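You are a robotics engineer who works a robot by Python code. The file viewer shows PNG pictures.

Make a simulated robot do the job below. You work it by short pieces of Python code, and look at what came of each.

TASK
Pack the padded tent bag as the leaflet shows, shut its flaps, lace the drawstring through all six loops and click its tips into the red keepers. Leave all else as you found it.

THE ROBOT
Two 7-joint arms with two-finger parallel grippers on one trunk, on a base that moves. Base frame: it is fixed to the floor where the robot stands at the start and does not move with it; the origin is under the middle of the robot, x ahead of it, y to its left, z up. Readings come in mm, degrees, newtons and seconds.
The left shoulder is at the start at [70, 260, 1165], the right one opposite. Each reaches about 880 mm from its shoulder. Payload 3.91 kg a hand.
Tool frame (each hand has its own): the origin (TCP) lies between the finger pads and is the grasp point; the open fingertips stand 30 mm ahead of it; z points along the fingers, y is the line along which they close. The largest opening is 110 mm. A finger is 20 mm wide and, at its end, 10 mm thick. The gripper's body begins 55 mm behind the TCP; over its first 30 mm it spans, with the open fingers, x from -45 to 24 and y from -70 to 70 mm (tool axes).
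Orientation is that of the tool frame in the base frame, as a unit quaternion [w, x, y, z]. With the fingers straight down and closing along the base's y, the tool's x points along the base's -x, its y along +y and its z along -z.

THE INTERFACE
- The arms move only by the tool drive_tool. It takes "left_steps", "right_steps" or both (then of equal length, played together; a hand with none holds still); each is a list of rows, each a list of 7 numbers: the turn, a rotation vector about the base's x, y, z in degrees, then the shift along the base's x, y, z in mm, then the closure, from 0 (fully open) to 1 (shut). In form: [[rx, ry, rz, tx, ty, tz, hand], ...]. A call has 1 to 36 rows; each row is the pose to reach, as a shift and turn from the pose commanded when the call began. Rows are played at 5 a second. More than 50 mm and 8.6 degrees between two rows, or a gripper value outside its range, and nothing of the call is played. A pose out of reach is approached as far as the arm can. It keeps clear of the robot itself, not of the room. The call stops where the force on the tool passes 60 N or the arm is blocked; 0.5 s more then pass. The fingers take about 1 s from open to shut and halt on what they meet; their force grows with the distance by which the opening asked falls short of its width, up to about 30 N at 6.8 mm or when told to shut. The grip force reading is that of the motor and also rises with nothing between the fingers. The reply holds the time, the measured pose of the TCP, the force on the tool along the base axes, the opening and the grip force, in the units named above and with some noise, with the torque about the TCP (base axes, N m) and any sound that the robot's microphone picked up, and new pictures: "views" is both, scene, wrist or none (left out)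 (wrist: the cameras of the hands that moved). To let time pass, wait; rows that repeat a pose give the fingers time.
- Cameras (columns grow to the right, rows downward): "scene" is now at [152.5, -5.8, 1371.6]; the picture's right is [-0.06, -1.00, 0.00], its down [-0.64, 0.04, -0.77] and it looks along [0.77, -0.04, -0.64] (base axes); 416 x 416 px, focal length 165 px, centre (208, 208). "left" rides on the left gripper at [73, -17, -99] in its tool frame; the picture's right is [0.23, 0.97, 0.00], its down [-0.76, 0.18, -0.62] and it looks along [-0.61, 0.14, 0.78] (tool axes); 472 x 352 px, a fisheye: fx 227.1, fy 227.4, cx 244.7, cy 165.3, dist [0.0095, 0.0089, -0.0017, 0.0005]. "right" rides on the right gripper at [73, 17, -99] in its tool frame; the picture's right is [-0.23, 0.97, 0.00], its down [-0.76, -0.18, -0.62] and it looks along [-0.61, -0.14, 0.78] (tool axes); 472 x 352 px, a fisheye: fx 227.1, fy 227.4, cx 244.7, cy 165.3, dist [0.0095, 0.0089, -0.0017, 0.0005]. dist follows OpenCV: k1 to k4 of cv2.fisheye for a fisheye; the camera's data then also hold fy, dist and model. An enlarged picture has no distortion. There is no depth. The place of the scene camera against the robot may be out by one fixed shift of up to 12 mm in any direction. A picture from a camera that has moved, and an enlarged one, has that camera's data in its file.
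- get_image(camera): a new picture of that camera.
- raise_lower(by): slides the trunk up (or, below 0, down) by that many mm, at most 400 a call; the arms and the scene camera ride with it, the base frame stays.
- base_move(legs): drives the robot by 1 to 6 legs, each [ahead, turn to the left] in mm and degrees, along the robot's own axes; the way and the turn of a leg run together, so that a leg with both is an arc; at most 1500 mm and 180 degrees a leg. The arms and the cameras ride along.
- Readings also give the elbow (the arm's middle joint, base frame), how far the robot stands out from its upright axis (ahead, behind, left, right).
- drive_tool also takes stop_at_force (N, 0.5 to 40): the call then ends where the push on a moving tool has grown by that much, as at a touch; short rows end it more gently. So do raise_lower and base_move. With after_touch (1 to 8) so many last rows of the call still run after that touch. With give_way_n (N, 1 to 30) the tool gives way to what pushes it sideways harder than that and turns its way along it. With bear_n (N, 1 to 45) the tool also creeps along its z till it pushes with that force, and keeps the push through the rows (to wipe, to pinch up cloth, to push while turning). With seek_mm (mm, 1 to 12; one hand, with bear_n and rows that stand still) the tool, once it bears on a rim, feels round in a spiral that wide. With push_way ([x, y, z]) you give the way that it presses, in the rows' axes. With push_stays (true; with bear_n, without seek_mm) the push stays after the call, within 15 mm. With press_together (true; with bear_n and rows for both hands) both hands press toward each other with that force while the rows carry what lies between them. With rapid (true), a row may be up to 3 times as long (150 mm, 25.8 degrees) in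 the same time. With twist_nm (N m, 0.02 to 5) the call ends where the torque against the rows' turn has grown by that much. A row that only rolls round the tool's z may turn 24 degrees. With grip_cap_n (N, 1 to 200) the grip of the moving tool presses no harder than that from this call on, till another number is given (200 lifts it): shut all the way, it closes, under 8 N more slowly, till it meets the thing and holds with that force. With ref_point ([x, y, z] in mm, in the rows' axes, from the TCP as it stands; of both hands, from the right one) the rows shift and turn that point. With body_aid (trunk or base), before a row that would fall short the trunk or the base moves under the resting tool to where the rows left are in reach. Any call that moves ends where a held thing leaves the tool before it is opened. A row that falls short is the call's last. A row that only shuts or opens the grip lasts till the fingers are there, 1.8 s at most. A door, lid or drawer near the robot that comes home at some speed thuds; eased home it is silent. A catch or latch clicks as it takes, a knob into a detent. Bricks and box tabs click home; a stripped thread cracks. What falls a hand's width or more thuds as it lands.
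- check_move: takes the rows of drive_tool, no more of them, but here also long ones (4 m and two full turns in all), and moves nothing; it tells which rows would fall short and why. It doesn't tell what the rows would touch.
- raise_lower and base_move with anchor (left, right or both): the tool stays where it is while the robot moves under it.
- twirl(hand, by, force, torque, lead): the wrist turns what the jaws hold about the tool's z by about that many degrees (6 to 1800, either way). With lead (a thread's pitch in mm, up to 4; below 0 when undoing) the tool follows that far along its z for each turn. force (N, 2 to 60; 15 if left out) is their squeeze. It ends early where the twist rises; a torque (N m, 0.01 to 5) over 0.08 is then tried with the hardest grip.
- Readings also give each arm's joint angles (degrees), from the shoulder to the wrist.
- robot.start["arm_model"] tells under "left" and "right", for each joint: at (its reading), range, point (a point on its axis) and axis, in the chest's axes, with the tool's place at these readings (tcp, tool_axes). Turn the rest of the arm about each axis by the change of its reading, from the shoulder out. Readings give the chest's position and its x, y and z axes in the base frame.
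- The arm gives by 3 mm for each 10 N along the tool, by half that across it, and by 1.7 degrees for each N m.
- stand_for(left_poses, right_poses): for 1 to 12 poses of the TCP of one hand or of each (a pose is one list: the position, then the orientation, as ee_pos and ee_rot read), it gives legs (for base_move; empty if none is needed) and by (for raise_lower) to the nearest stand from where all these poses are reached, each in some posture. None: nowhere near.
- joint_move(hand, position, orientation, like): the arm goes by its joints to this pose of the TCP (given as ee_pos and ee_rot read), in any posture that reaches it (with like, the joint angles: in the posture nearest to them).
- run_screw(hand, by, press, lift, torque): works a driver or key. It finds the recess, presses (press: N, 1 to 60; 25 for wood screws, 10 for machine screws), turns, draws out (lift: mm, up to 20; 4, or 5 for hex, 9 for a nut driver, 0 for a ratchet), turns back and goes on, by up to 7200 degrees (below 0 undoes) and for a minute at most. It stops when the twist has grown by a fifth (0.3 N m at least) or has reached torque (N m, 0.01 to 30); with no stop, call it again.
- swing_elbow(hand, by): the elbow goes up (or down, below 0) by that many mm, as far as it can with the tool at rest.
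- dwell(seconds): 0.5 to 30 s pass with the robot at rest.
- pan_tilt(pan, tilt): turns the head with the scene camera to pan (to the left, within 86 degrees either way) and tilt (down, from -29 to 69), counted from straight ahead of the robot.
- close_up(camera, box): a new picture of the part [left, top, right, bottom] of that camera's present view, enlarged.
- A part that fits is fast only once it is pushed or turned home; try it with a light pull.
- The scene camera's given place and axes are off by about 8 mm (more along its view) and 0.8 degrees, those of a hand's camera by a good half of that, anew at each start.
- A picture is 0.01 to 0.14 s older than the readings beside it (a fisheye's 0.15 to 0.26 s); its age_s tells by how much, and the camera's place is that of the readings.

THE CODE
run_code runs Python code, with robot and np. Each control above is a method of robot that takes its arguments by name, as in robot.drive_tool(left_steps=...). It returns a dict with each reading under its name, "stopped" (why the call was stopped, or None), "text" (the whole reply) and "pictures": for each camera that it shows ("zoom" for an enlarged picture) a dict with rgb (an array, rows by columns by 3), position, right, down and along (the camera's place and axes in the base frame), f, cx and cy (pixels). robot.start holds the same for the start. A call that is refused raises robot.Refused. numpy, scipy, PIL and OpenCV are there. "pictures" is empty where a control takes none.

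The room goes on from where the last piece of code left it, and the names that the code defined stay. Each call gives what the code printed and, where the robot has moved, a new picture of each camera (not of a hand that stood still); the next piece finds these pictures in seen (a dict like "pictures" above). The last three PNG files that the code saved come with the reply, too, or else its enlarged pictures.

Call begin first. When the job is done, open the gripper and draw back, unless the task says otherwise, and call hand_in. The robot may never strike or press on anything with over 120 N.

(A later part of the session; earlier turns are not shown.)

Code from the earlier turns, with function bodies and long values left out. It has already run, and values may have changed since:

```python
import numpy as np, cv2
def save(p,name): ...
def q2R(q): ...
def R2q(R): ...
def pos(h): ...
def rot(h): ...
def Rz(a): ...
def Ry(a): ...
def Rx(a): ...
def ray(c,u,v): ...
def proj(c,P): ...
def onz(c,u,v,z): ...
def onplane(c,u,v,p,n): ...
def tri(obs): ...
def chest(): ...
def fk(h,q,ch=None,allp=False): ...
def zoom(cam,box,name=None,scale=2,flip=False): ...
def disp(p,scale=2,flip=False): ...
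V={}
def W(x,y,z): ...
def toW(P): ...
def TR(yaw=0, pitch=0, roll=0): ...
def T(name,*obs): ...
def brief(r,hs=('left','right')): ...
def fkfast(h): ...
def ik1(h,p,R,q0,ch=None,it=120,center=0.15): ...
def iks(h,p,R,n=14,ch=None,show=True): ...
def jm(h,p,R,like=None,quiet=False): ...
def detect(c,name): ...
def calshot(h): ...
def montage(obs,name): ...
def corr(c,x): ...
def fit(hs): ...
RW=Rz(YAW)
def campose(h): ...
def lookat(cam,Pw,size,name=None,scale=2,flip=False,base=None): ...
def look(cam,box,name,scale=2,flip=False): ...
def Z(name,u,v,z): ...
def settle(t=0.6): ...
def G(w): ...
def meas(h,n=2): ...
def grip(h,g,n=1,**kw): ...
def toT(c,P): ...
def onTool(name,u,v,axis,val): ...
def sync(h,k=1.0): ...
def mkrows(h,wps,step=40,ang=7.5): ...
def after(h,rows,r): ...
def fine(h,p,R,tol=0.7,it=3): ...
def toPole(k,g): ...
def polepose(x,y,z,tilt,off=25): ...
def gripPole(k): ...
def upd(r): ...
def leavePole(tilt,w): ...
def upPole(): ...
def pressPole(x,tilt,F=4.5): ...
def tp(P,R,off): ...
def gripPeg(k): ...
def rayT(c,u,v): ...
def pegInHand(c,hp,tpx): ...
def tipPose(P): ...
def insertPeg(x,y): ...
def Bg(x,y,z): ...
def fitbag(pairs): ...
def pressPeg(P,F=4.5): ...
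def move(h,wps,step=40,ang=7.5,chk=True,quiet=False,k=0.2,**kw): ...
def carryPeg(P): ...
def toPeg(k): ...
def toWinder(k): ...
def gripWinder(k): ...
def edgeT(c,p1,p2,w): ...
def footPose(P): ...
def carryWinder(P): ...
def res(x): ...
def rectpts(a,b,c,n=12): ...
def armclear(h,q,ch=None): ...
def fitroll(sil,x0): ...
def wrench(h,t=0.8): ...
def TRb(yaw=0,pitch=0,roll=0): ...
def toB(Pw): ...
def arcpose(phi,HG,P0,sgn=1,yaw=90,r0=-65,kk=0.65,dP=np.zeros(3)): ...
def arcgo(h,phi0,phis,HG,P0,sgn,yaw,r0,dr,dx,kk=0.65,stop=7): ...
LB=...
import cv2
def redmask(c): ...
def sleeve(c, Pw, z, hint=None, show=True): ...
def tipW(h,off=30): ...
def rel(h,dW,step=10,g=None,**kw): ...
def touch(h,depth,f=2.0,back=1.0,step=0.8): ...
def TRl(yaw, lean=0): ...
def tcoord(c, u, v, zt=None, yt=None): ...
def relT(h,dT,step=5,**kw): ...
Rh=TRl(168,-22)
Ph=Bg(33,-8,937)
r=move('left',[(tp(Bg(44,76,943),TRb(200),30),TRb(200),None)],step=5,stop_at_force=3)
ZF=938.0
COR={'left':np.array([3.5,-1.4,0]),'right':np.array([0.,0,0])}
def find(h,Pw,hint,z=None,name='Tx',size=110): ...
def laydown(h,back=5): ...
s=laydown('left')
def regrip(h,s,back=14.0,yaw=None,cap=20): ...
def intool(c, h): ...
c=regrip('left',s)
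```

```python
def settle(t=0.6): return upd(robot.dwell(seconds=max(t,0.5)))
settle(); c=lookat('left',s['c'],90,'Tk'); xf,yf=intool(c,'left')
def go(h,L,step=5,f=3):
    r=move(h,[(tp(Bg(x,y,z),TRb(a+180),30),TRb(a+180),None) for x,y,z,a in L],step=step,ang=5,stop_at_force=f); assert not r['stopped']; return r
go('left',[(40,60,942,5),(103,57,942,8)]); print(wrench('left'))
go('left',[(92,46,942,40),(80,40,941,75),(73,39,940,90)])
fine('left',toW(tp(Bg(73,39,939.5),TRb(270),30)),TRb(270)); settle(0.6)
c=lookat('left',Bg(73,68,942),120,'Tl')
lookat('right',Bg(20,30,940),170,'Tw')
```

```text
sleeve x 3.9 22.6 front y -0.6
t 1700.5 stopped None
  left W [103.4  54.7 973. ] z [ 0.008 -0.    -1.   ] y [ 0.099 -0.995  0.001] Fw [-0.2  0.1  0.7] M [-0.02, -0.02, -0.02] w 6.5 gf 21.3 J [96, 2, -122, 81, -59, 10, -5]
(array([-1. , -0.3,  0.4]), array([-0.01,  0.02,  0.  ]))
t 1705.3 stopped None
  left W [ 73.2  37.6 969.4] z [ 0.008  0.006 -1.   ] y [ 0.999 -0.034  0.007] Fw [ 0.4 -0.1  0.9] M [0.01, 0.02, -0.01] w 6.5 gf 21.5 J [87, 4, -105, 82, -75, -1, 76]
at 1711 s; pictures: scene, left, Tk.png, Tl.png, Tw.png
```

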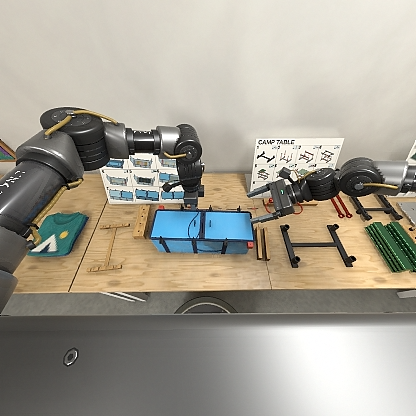

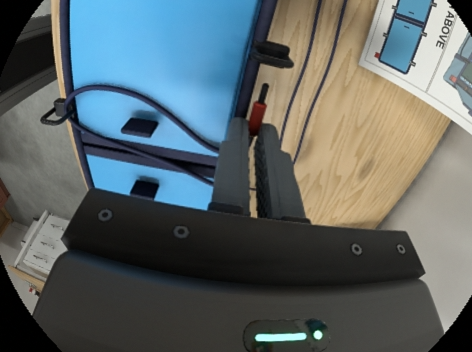

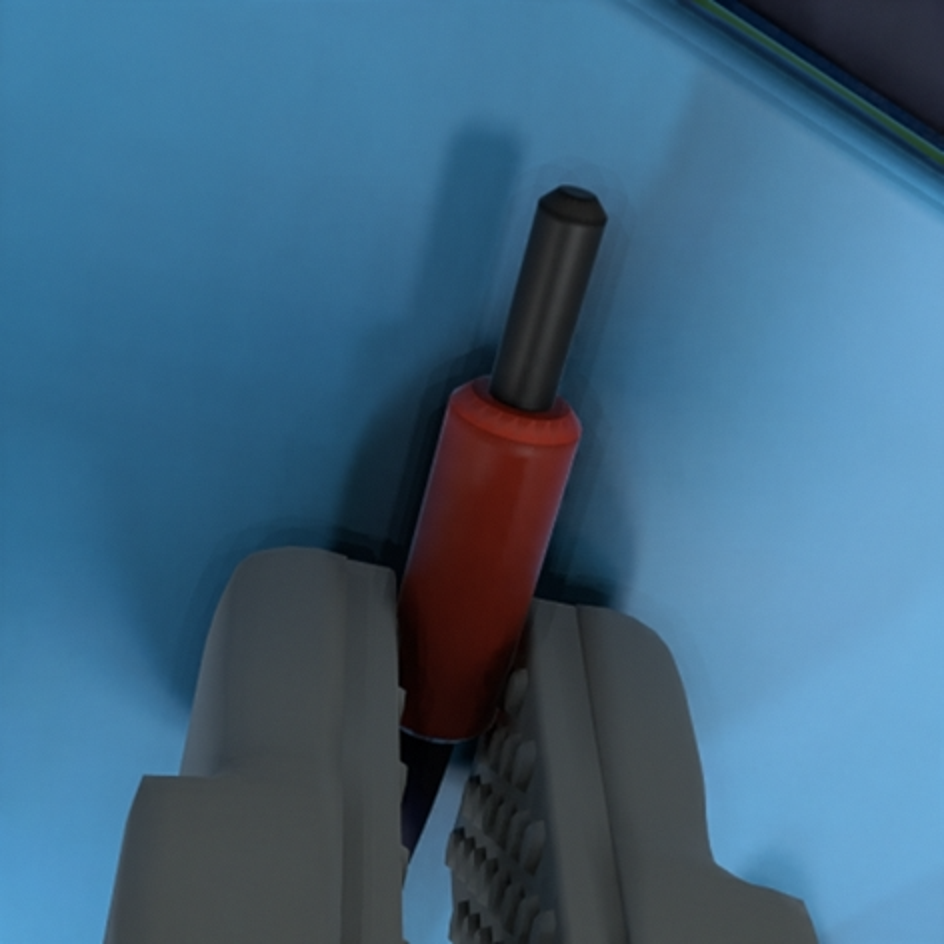

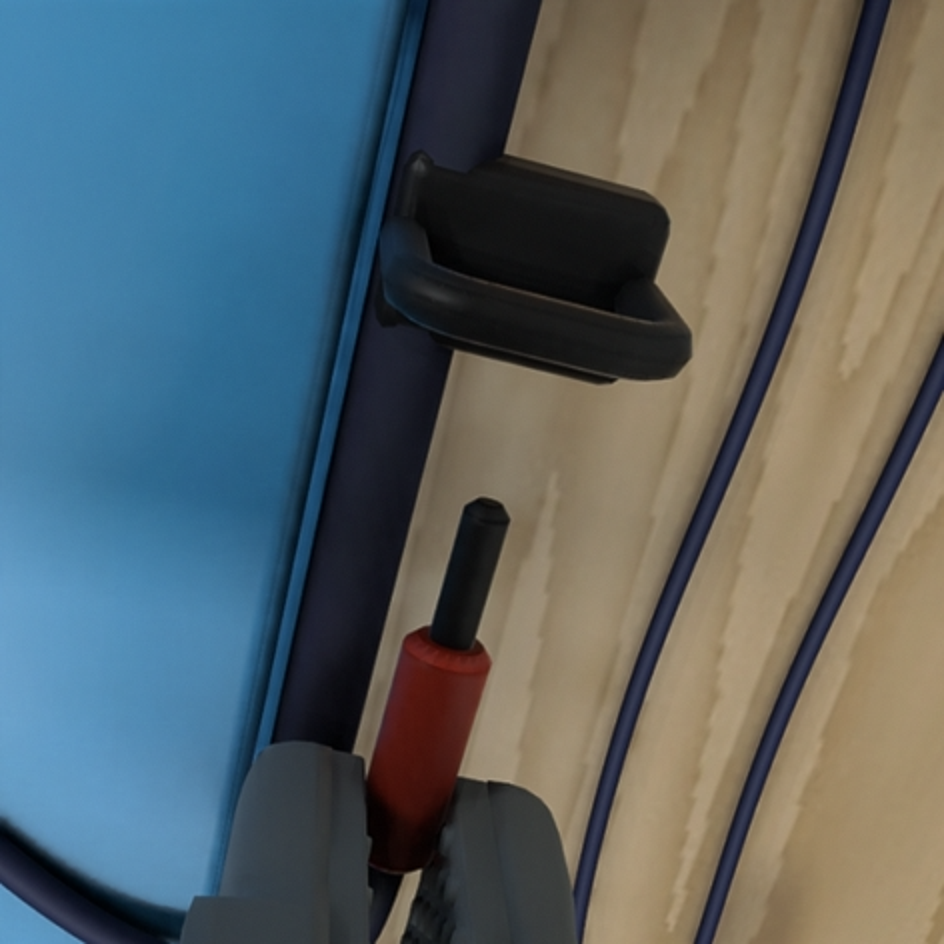

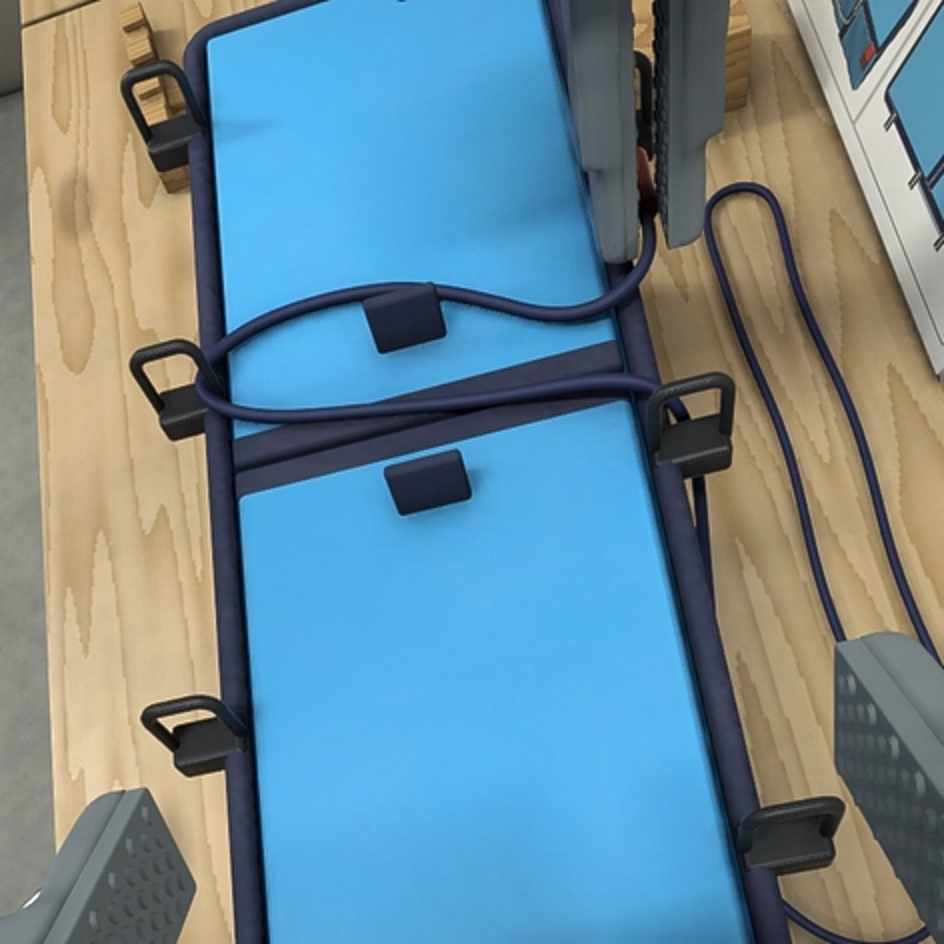

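```python
def thread(h,uv,uvS,Lname,tx=9.5):
    c=V['Tl']; zt_=30-(954.5-toW(c['tp'])[2]+30)
    Lt=tcoord(c,*uv,zt=zt_); Sf=tcoord(c,*uvS,zt=26.3); print('ring',Lt,'sleeve front',Sf)
    r=relT(h,[3,Lt[1]+(1.0 if h=='left' else -1.0)-Sf[1],0],quiet=True,stop_at_force=3); assert not r['stopped']
    r=relT(h,[Lt[0]-3-tx-4,0,0],step=3,stop_at_force=3,quiet=True); assert not r['stopped']
    r=relT(h,[4,0,0],step=0.8,stop_at_force=2,quiet=True); print('push',r['stopped'],wrench(h,0.5),np.round(toB(tipW(h)),1))
    if r['stopped']: relT(h,[-1,0,0],quiet=True)
    touch(h,8,f=2.0,back=0.3)
    P=Bg(*LB[Lname],942)
    lookat(h,P,130,'Tr')
def letgo(h,Lname):
    P=Bg(*LB[Lname],942)
    move(h,[(None,None,G(10)),(None,None,G(11)),(None,None,G(12)),(None,None,G(12))],chk=False,k=0,quiet=True); settle(0.5)
    lookat(h,P,130,'Ts')
thread('left',(538,325),(452,648),'R1')
letgo('left','R1')
lookat('right',Bg(20,30,940),170,'Tw')
```

```text
ring [48.7  0.9 16.3] sleeve front [20.3  2.6 26.3]
push None (array([-1.3, -1.5,  0.7]), array([-0.01,  0.06,  0.02])) [ 71.7  78.1 940.5]
t 1717.5 stopped stopped in row 3 (left hand): the force on the tool changed by as much as was asked; the commanded pose now lies on the row's line, as far along as the tool got
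  left W [ 74.5  75.4 971.5] z [-0.    -0.003 -1.   ] y [ 1.    -0.025 -0.   ] Fw [-0.4 -2.7  0.3] M [-0.07, 0.02, 0.02] w 6.5 gf 21.3 J [87, 10, -105, 87, -74, -2, 75]
touch stopped in row 3 (left hand): the force on the tool changed by as much as was asked; the commanded pose now lies on the row's line, as far along as the tool got tip z 941.5 F [-0.8 -3.4  0.6]
  backed: tip [ 74.4  75.3 942. ] F [-0.2 -2.4 -1.4]
at 1721 s; pictures: scene, left, Tr.png, Ts.png, Tw.png
```

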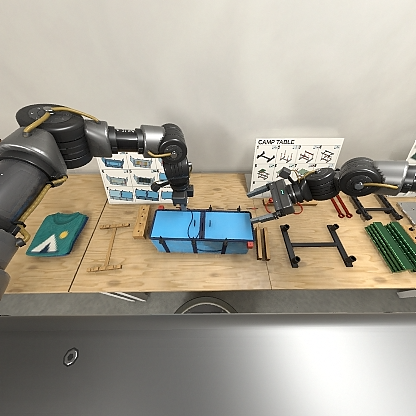

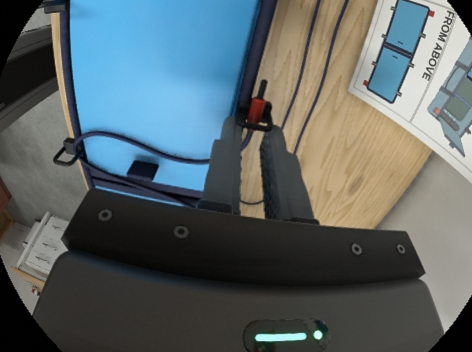

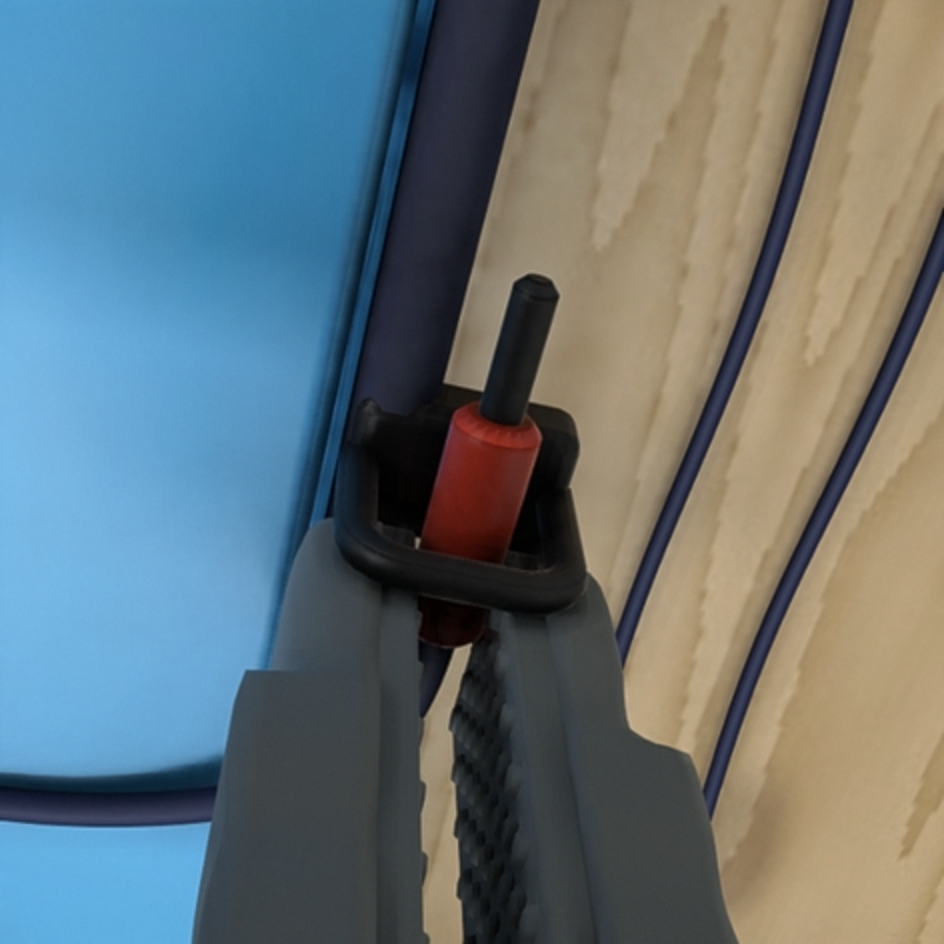

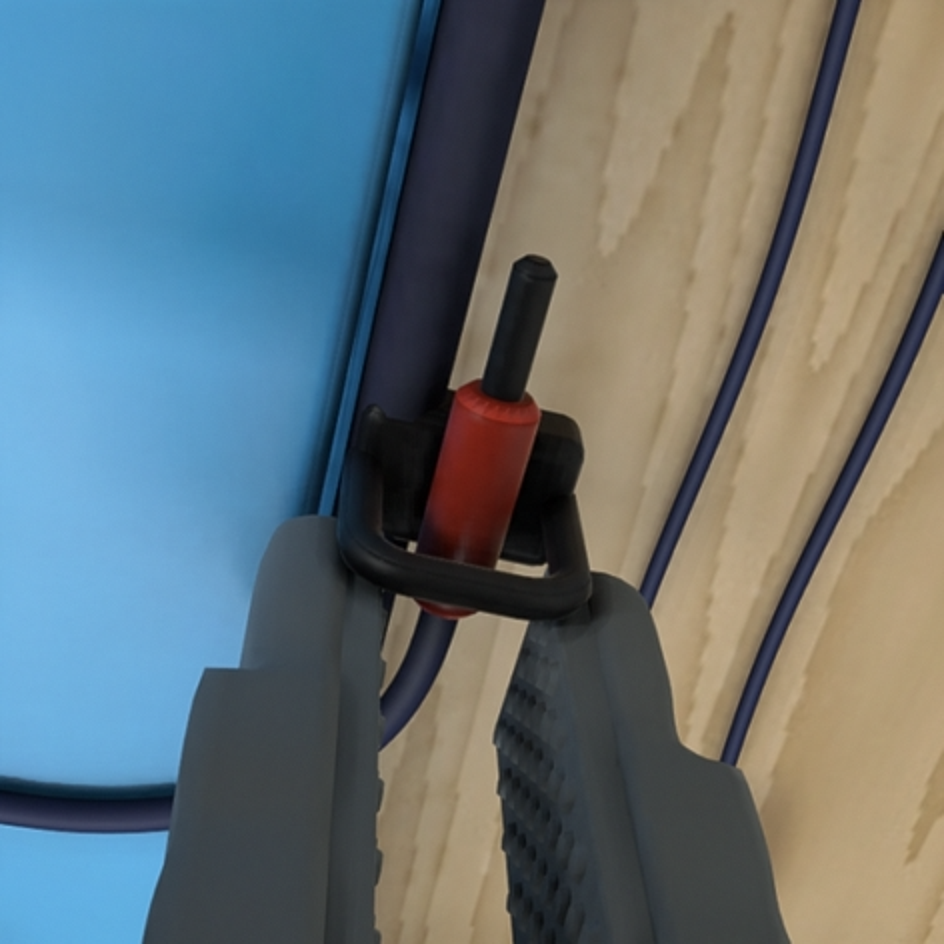

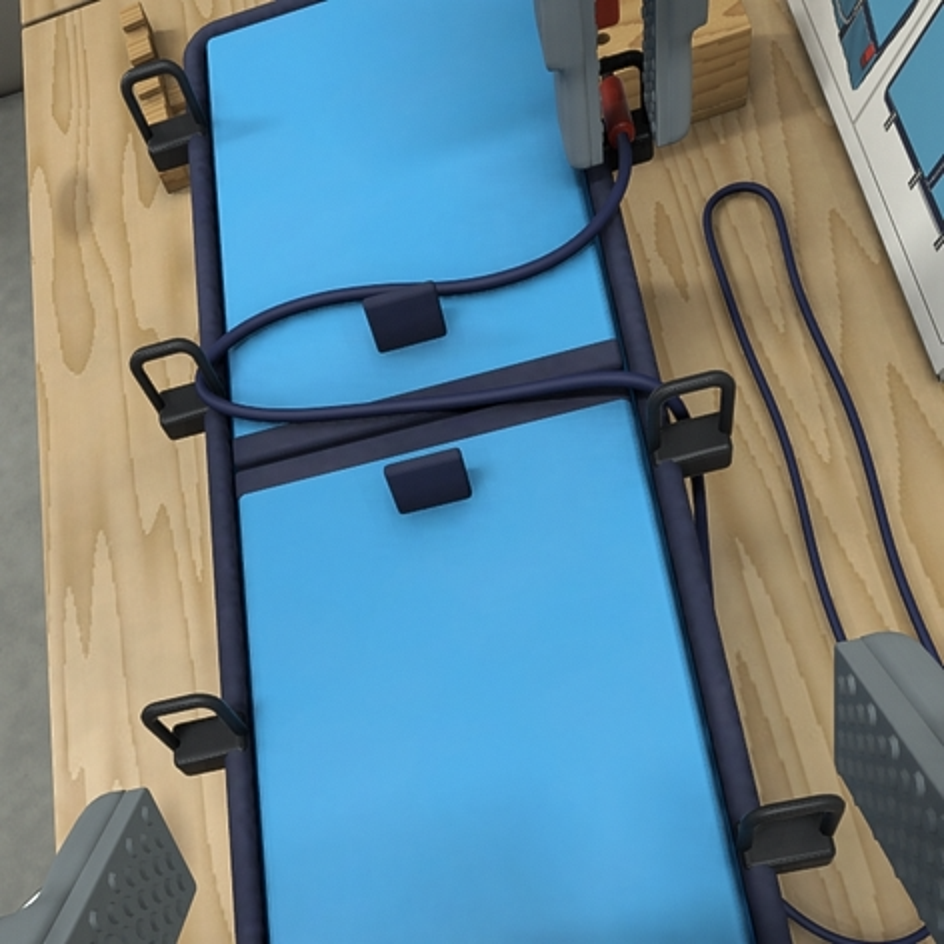

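```python
def hop(h,Lname,adv=27.5):
    grip(h,G(17),2)
    relT(h,[-2,0,-2],step=2,quiet=True); h0=tipW(h)[2]; r=rel(h,[0,0,962-h0],step=6,quiet=True); assert not r['stopped']
    r=relT(h,[adv,0,0],step=9,quiet=True); assert not r['stopped']; settle(0.6)
    return lookat(h,Bg(*LB[Lname],945),100,'Tt')
c=hop('left','R1'); print(toB(tipW('left')))
s=sleeve(c,Bg(73,92,939),939,(0,1)); print(toB(s['c']))
```

```text
t 1722.0 stopped None
  left W [ 74.8  75.9 971.5] z [-0.002 -0.004 -1.   ] y [ 1.    -0.025 -0.002] Fw [ 1.4 -2.6  0.2] M [-0.06, -0.05, -0.01] w 17.1 gf 0.0 J [88, 10, -106, 87, -73, -1, 75]
[ 73.1982171  104.35261268 961.70023998]
sleeve centre [76.2 88.5] len 20.2 wid 8.4 dir 86.7
[ 73.10178781  90.55072553 939.        ]
at 1726 s; pictures: scene, left, Tt.png
```

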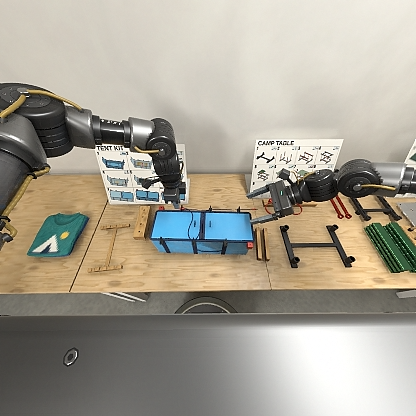

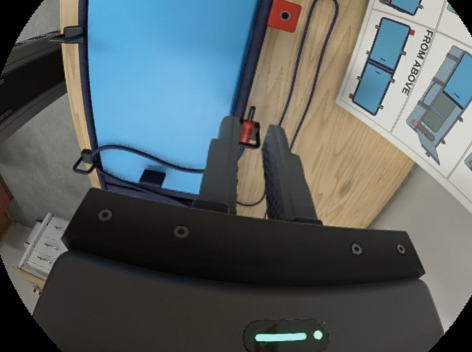

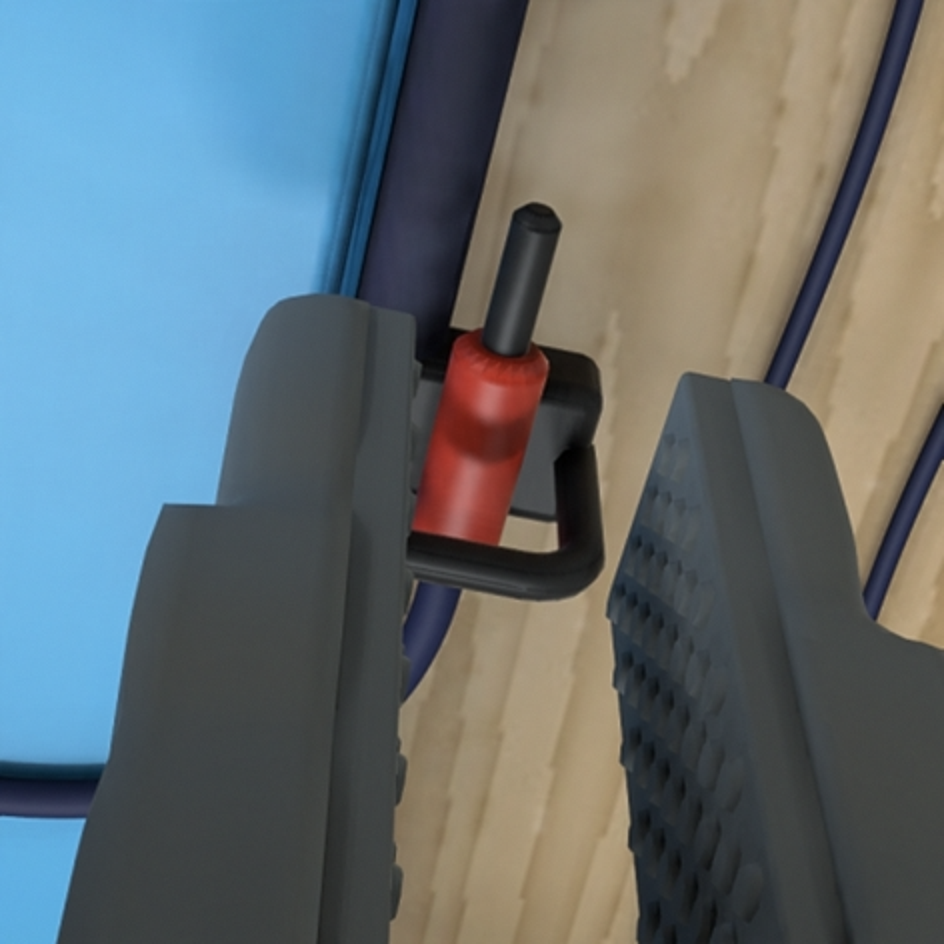

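```python
def catch(h,uvRing,uvS,Lname,gap=13.3):
    c=V['Tt']; h0=tipW(h)[2]
    Lt=tcoord(c,*uvRing,zt=30+h0-954)+COR[h]; Sf=tcoord(c,*uvS,zt=30+h0-939)+COR[h]; print('ring',Lt,'sleeve front',Sf)
    r=relT(h,[Lt[0]+gap,Sf[1],0],quiet=True); assert not r['stopped']
    h0=tipW(h)[2]
    r=rel(h,[0,0,-(h0-940.5)],step=2.5,stop_at_force=3,quiet=True); assert not r['stopped']
    touch(h,9,f=2.0,back=0.2)
    assert tipW(h)[2]<938
    lookat(h,Bg(*LB[Lname],942),100,'Tu')
    r=grip(h,1.0,5,grip_cap_n=20); assert 5.5<r[h+'_width']<8.5
    r=relT(h,[1,0,-3],quiet=True); r=relT(h,[12,0,0],step=3,stop_at_force=3,quiet=True); assert not r['stopped']
    settle(); lookat(h,Bg(*LB[Lname],942),100,'Tv')
catch('left',(470,566),(503,352),'R1')
```

```text
ring [-13.1  -1.5  37.7] sleeve front [-1.6 -1.2 52.7]
t 1731.2 stopped stopped in row 10 (left hand): the force on the tool changed by as much as was asked; the commanded pose now lies on the row's line, as far along as the tool got
  left W [ 73.6 101.6 966. ] z [-0.003 -0.003 -1.   ] y [ 1.    -0.028 -0.003] Fw [-0.3 -0.4  0.9] M [0.0, 0.01, 0.01] w 17.3 gf 0.0 J [91, 12, -114, 90, -66, 1, 76]
touch stopped in row 10 (left hand): the force on the tool changed by as much as was asked; the commanded pose now lies on the row's line, as far along as the tool got tip z 936.0 F [ 0.2 -0.1  0.6]
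  backed: tip [ 73.5 101.5 936. ] F [-0.5  0.2  0.9]
t 1734.2 stopped None
  left W [ 74.8 101.9 965.3] z [-0.003 -0.003 -1.   ] y [ 0.999 -0.034 -0.003] Fw [0.2 0.3 1. ] M [0.03, 0.04, -0.01] w 6.7 gf 24.8 J [91, 12, -114, 90, -66, 1, 75]
at 1737 s; pictures: scene, left, Tu.png, Tv.png
```

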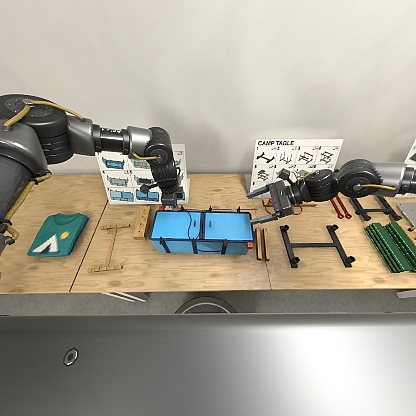

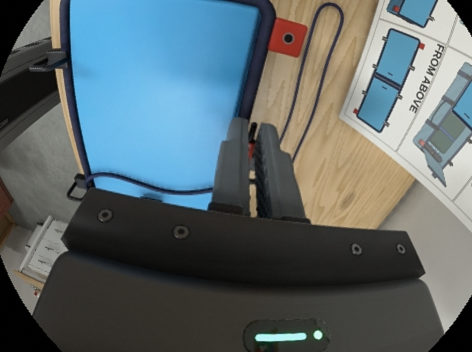

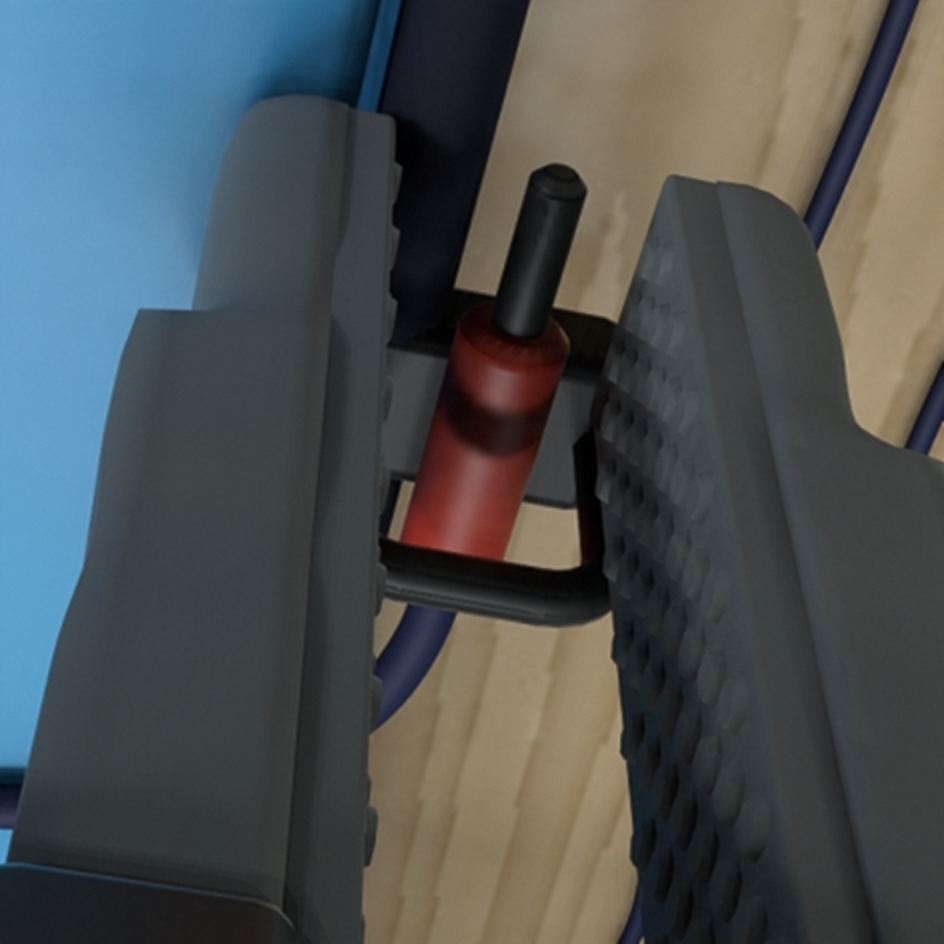

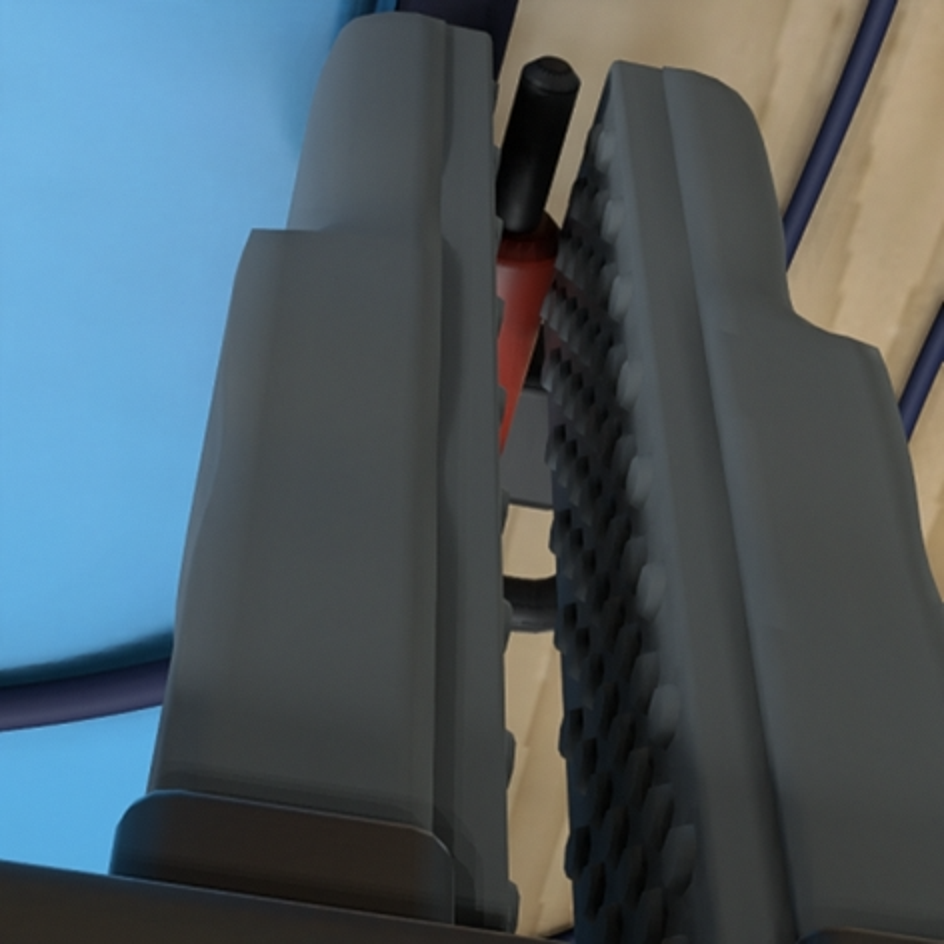

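```python
go('left',[(71,128,942,95),(45,140,944,125),(0,138,944,148)]); print(wrench('left'))
go('left',[(-38,142,943,153)]); print(wrench('left'))
s=laydown('left')
lookat('right',Bg(10,50,940),170,'Tw')
```

```text
t 1740.9 stopped None
  left W [  7.1 139.3 972.7] z [ 0.     0.006 -1.   ] y [0.556 0.831 0.005] Fw [ 1.1 -0.7 -0.6] M [0.0, -0.01, -0.04] w 6.7 gf 24.4 J [86, 22, -105, 109, -76, -8, 142]
(array([ 0.1, -0. , -0.6]), array([-0.03, -0.02, -0.01]))
t 1744.0 stopped None
  left W [-30.2 143.5 973.2] z [-0.001  0.003 -1.   ] y [0.482 0.876 0.002] Fw [ 0.8 -0.3 -0.3] M [0.01, -0.04, 0.01] w 6.7 gf 24.6 J [85, 23, -105, 118, -78, -12, 155]
(array([ 1.2, -0.3, -0.2]), array([ 0.03, -0.03, -0.02]))
t 1748.9 stopped stopped in row 9 (left hand): the force on the tool changed by as much as was asked; the commanded pose now lies on the row's line, as far along as the tool got
  left W [-28.4 141.7 963.2] z [-0.001  0.003 -1.   ] y [0.482 0.876 0.002] Fw [-0.7  0.1  0.1] M [0.01, 0.0, 0.0] w 6.7 gf 24.4 J [87, 21, -110, 116, -72, -11, 154]
touch stopped in row 9 (left hand): the force on the tool changed by as much as was asked; the commanded pose now lies on the row's line, as far along as the tool got tip z 933.2 F [-0.9 -0.5  0.6]
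  backed: tip [-27.5 140.7 935.5] F [-0.1  0.6 -0.1]
sleeve W [-17.3 134.9 938. ] B [-21.7 134.3 938. ] len 23.7 wid 7.6 dir 151.4
at 1754 s; pictures: scene, left, Tx.png, Tw.png
```

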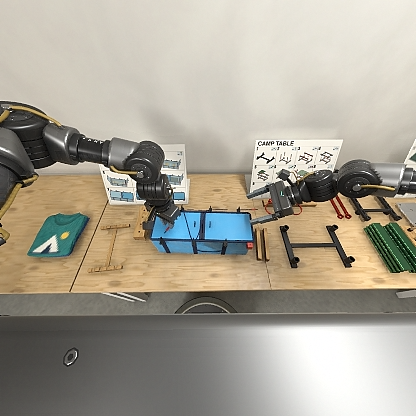

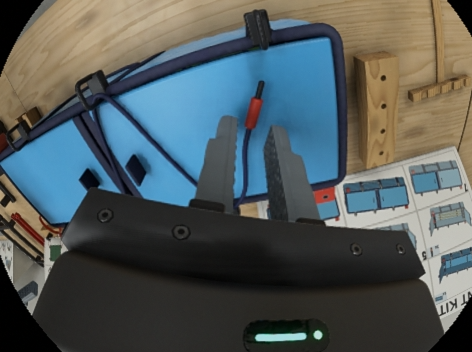

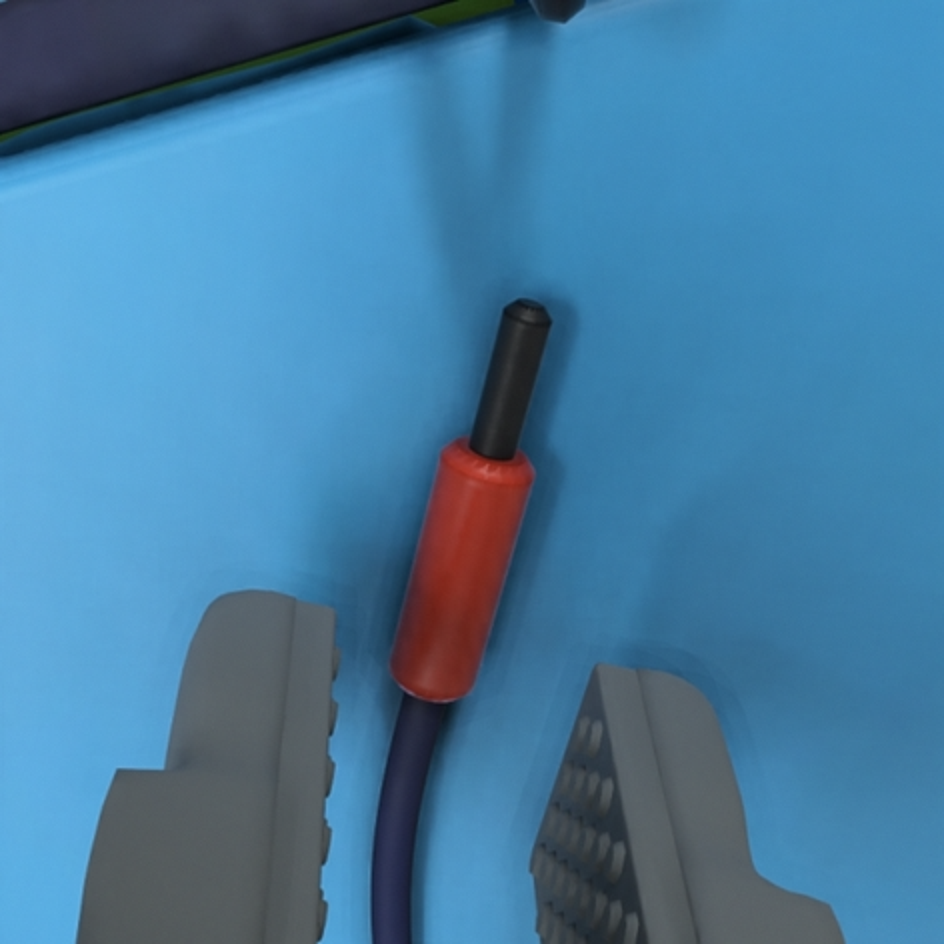

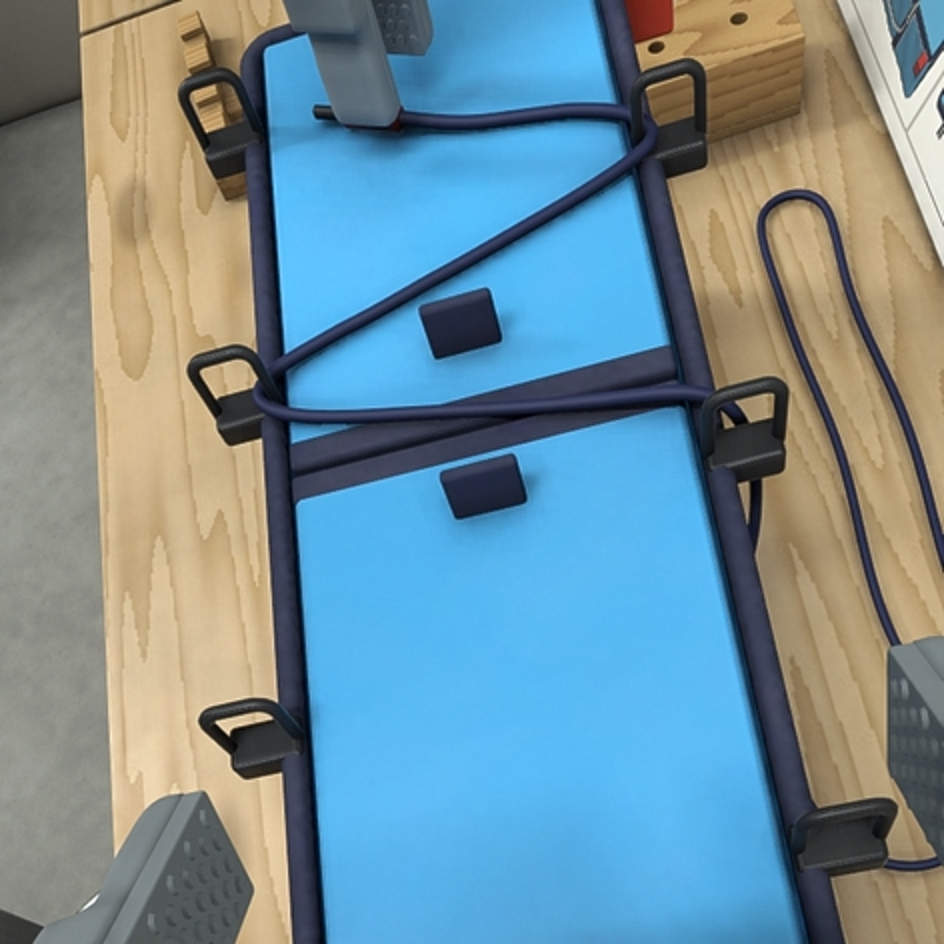

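```python
c=regrip('left',s)
go('left',[(-40,119,942,155),(-103,118,942,155)]); print(wrench('left'))
go('left',[(-92,108,942,135),(-80,103,941,105),(-73,102,940,90)])
fine('left',toW(tp(Bg(-73,102,939.5),TRb(270),30)),TRb(270)); settle(0.6)
c=lookat('left',Bg(-73,131,942),120,'Tl')
lookat('right',Bg(0,60,940),170,'Tw')
```

```text
t 1761.8 stopped stopped in row 8 (left hand): the force on the tool changed by as much as was asked; the commanded pose now lies on the row's line, as far along as the tool got
  left W [ -6.  128.2 964.4] z [ 0.005  0.003 -1.   ] y [0.482 0.876 0.005] Fw [0.  0.9 0.6] M [0.0, 0.01, 0.0] w 19.8 gf 0.0 J [88, 19, -110, 110, -71, -9, 151]
touch stopped in row 8 (left hand): the force on the tool changed by as much as was asked; the commanded pose now lies on the row's line, as far along as the tool got tip z 934.4 F [0.8 0.4 0.1]
  backed: tip [ -5.6 128.4 934.1] F [-0.3 -0.5  1. ]
t 1765.0 stopped None
  left W [ -6.  127.7 964.9] z [ 0.005  0.003 -1.   ] y [0.482 0.876 0.005] Fw [ 0.5 -0.2  0.6] M [-0.01, 0.0, 0.04] w 6.6 gf 21.7 J [88, 19, -110, 111, -71, -9, 151]
CHECK: left hand would fall short: row 20 (row 20: joint 5, 7 at its end (1 is at the shoulder); short by 6.0 mm and 0.0 degrees; the last pose is in reach with the trunk moved by 50.0 mm; with body_aid the robot looks for a place from which the rows are in reach)
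Traceback (most recent call last):
  File "code177", line 3, in <module>
    go('left',[(-40,119,942,155),(-103,118,942,155)]); print(wrench('left'))
    ~~^^^^^^^^^^^^^^^^^^^^^^^^^^^^^^^^^^^^^^^^^^^^^^^
  File "code172", line 5, in go
    r=move(h,[(tp(Bg(x,y,z),TRb(a+180),30),TRb(a+180),None) for x,y,z,a in L],step=step,ang=5,stop_at_force=f); assert not r['stopped']; return r
  File "code62", line 12, in move
    print('CHECK:',t); raise Exception('not in reach')
                       ^^^^^^^^^^^^^^^^^^^^^^^^^^^^^^^
Exception: not in reach
at 1766 s; pictures: scene, left, Tk.png
```

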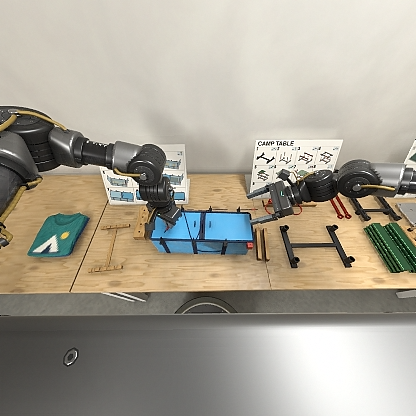

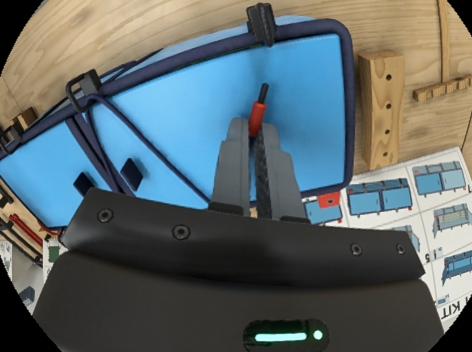

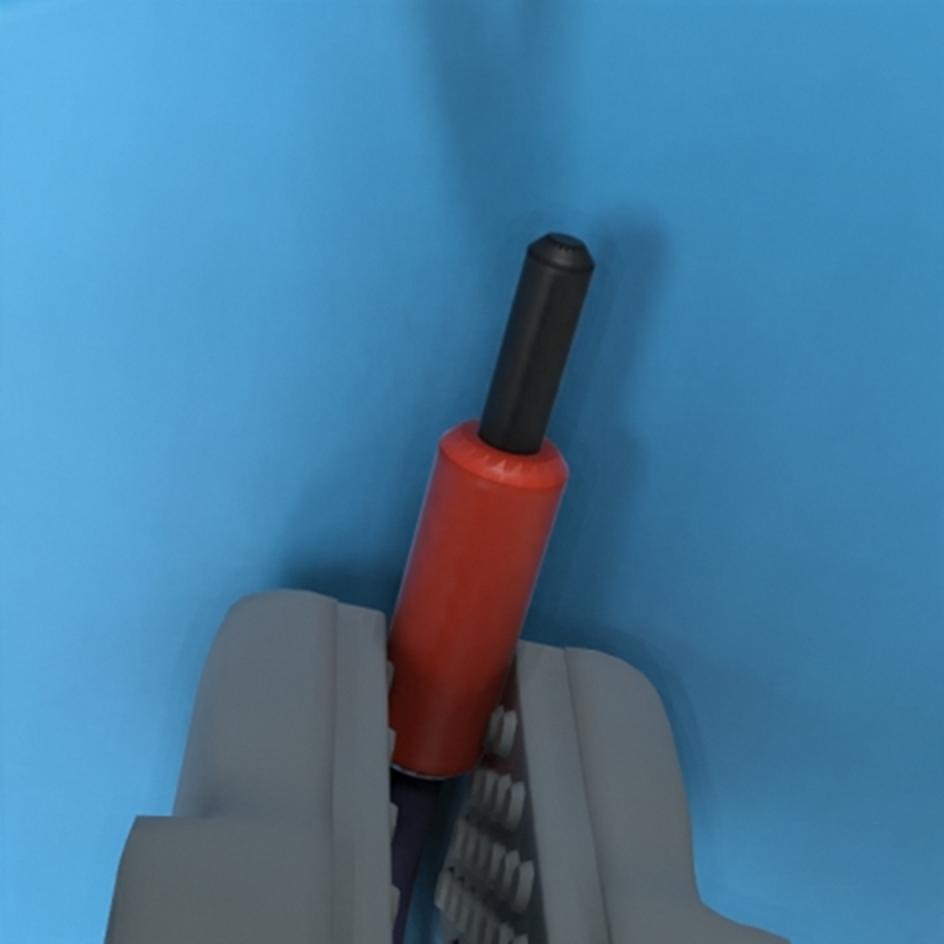

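```python
go('left',[(-40,116,942,146),(-104,116,942,143)]); print(wrench('left'))
go('left',[(-92,107,942,130),(-80,103,941,105),(-73,102,940,90)])
fine('left',toW(tp(Bg(-73,102,939.5),TRb(270),30)),TRb(270)); settle(0.6)
c=lookat('left',Bg(-73,131,942),120,'Tl')
lookat('right',Bg(0,60,940),170,'Tw')
```

```text
t 1771.0 stopped None
  left W [-99.7 119.7 973.1] z [ 0.003  0.001 -1.   ] y [0.619 0.785 0.002] Fw [ 0.9  0.5 -0.3] M [0.04, -0.02, 0.0] w 6.6 gf 21.4 J [89, 14, -115, 129, -70, -16, 164]
(array([ 1.1, -0.4, -0.6]), array([-0.02, -0.02, -0.01]))
t 1774.7 stopped None
  left W [-68.7 105.3 969.3] z [-0.001  0.004 -1.   ] y [ 1.    -0.025 -0.001] Fw [1.2 0.3 0.1] M [0.03, 0.01, -0.02] w 6.6 gf 21.4 J [92, 13, -115, 123, -68, -12, 105]
at 1781 s; pictures: scene, left, Tl.png, Tw.png
```

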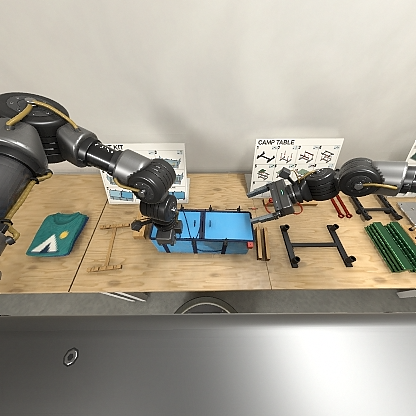

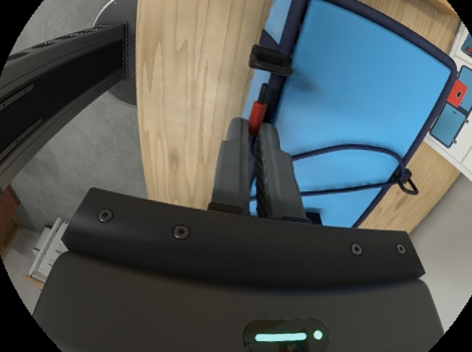

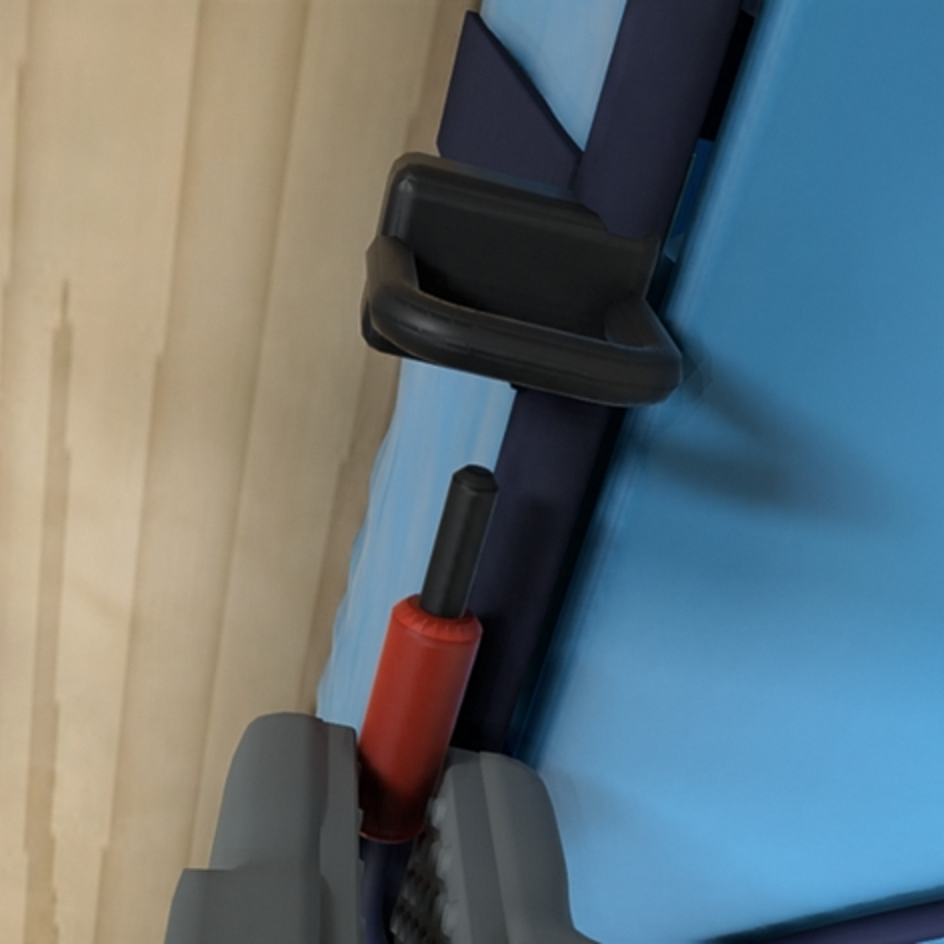

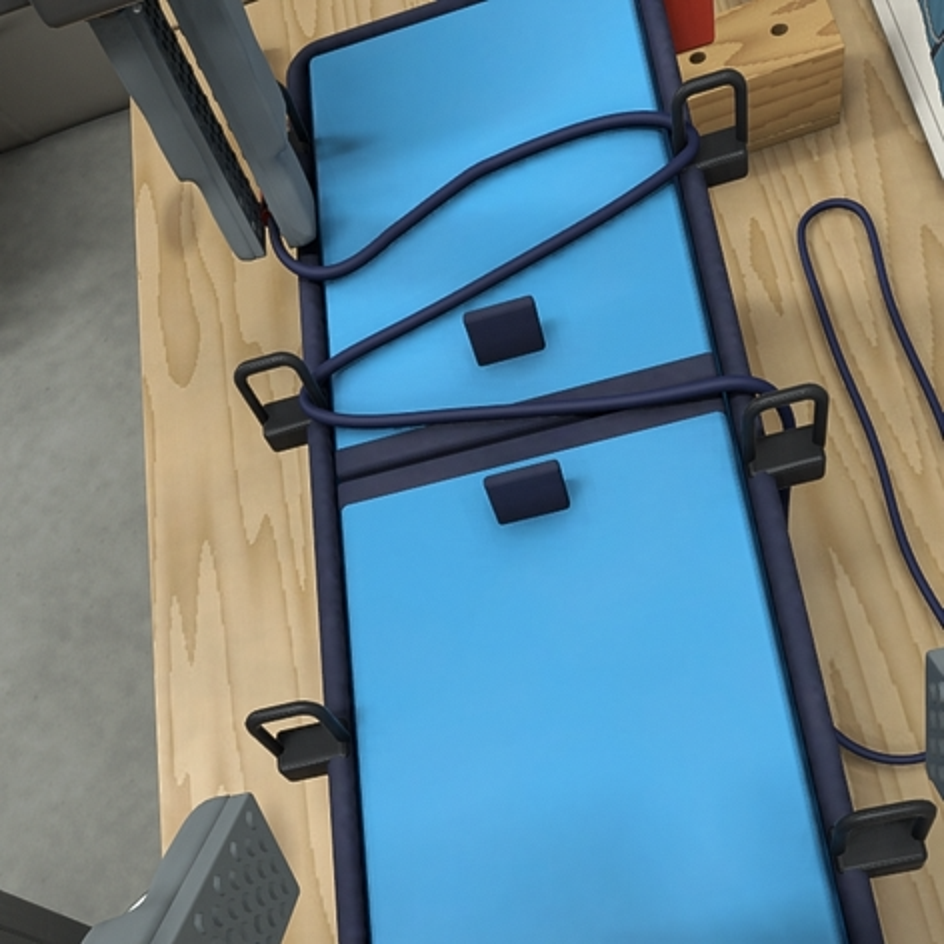

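```python
thread('left',(522,351),(441,615),'F1',tx=11)
letgo('left','F1')
```

```text
ring [46.5  0.2 15.2] sleeve front [22.3  1.2 26.3]
push None (array([-0.7,  0.2,  0.6]), array([-0.01, -0.02, -0.01])) [-75.2 137.8 939.6]
t 1787.8 stopped stopped in row 7 (left hand): the force on the tool changed by as much as was asked; the commanded pose now lies on the row's line, as far along as the tool got
  left W [-70.1 140.4 965.7] z [-0.    -0.003 -1.   ] y [ 1.    -0.031 -0.   ] Fw [-0.4  1.4  0. ] M [0.0, 0.03, 0.0] w 6.6 gf 22.4 J [91, 19, -116, 125, -68, -13, 101]
touch stopped in row 7 (left hand): the force on the tool changed by as much as was asked; the commanded pose now lies on the row's line, as far along as the tool got tip z 935.7 F [-0.6  0.9 -0.3]
  backed: tip [-70.  140.2 935.7] F [0.4 0.7 0.1]
at 1791 s; pictures: scene, left, Tr.png, Ts.png
```

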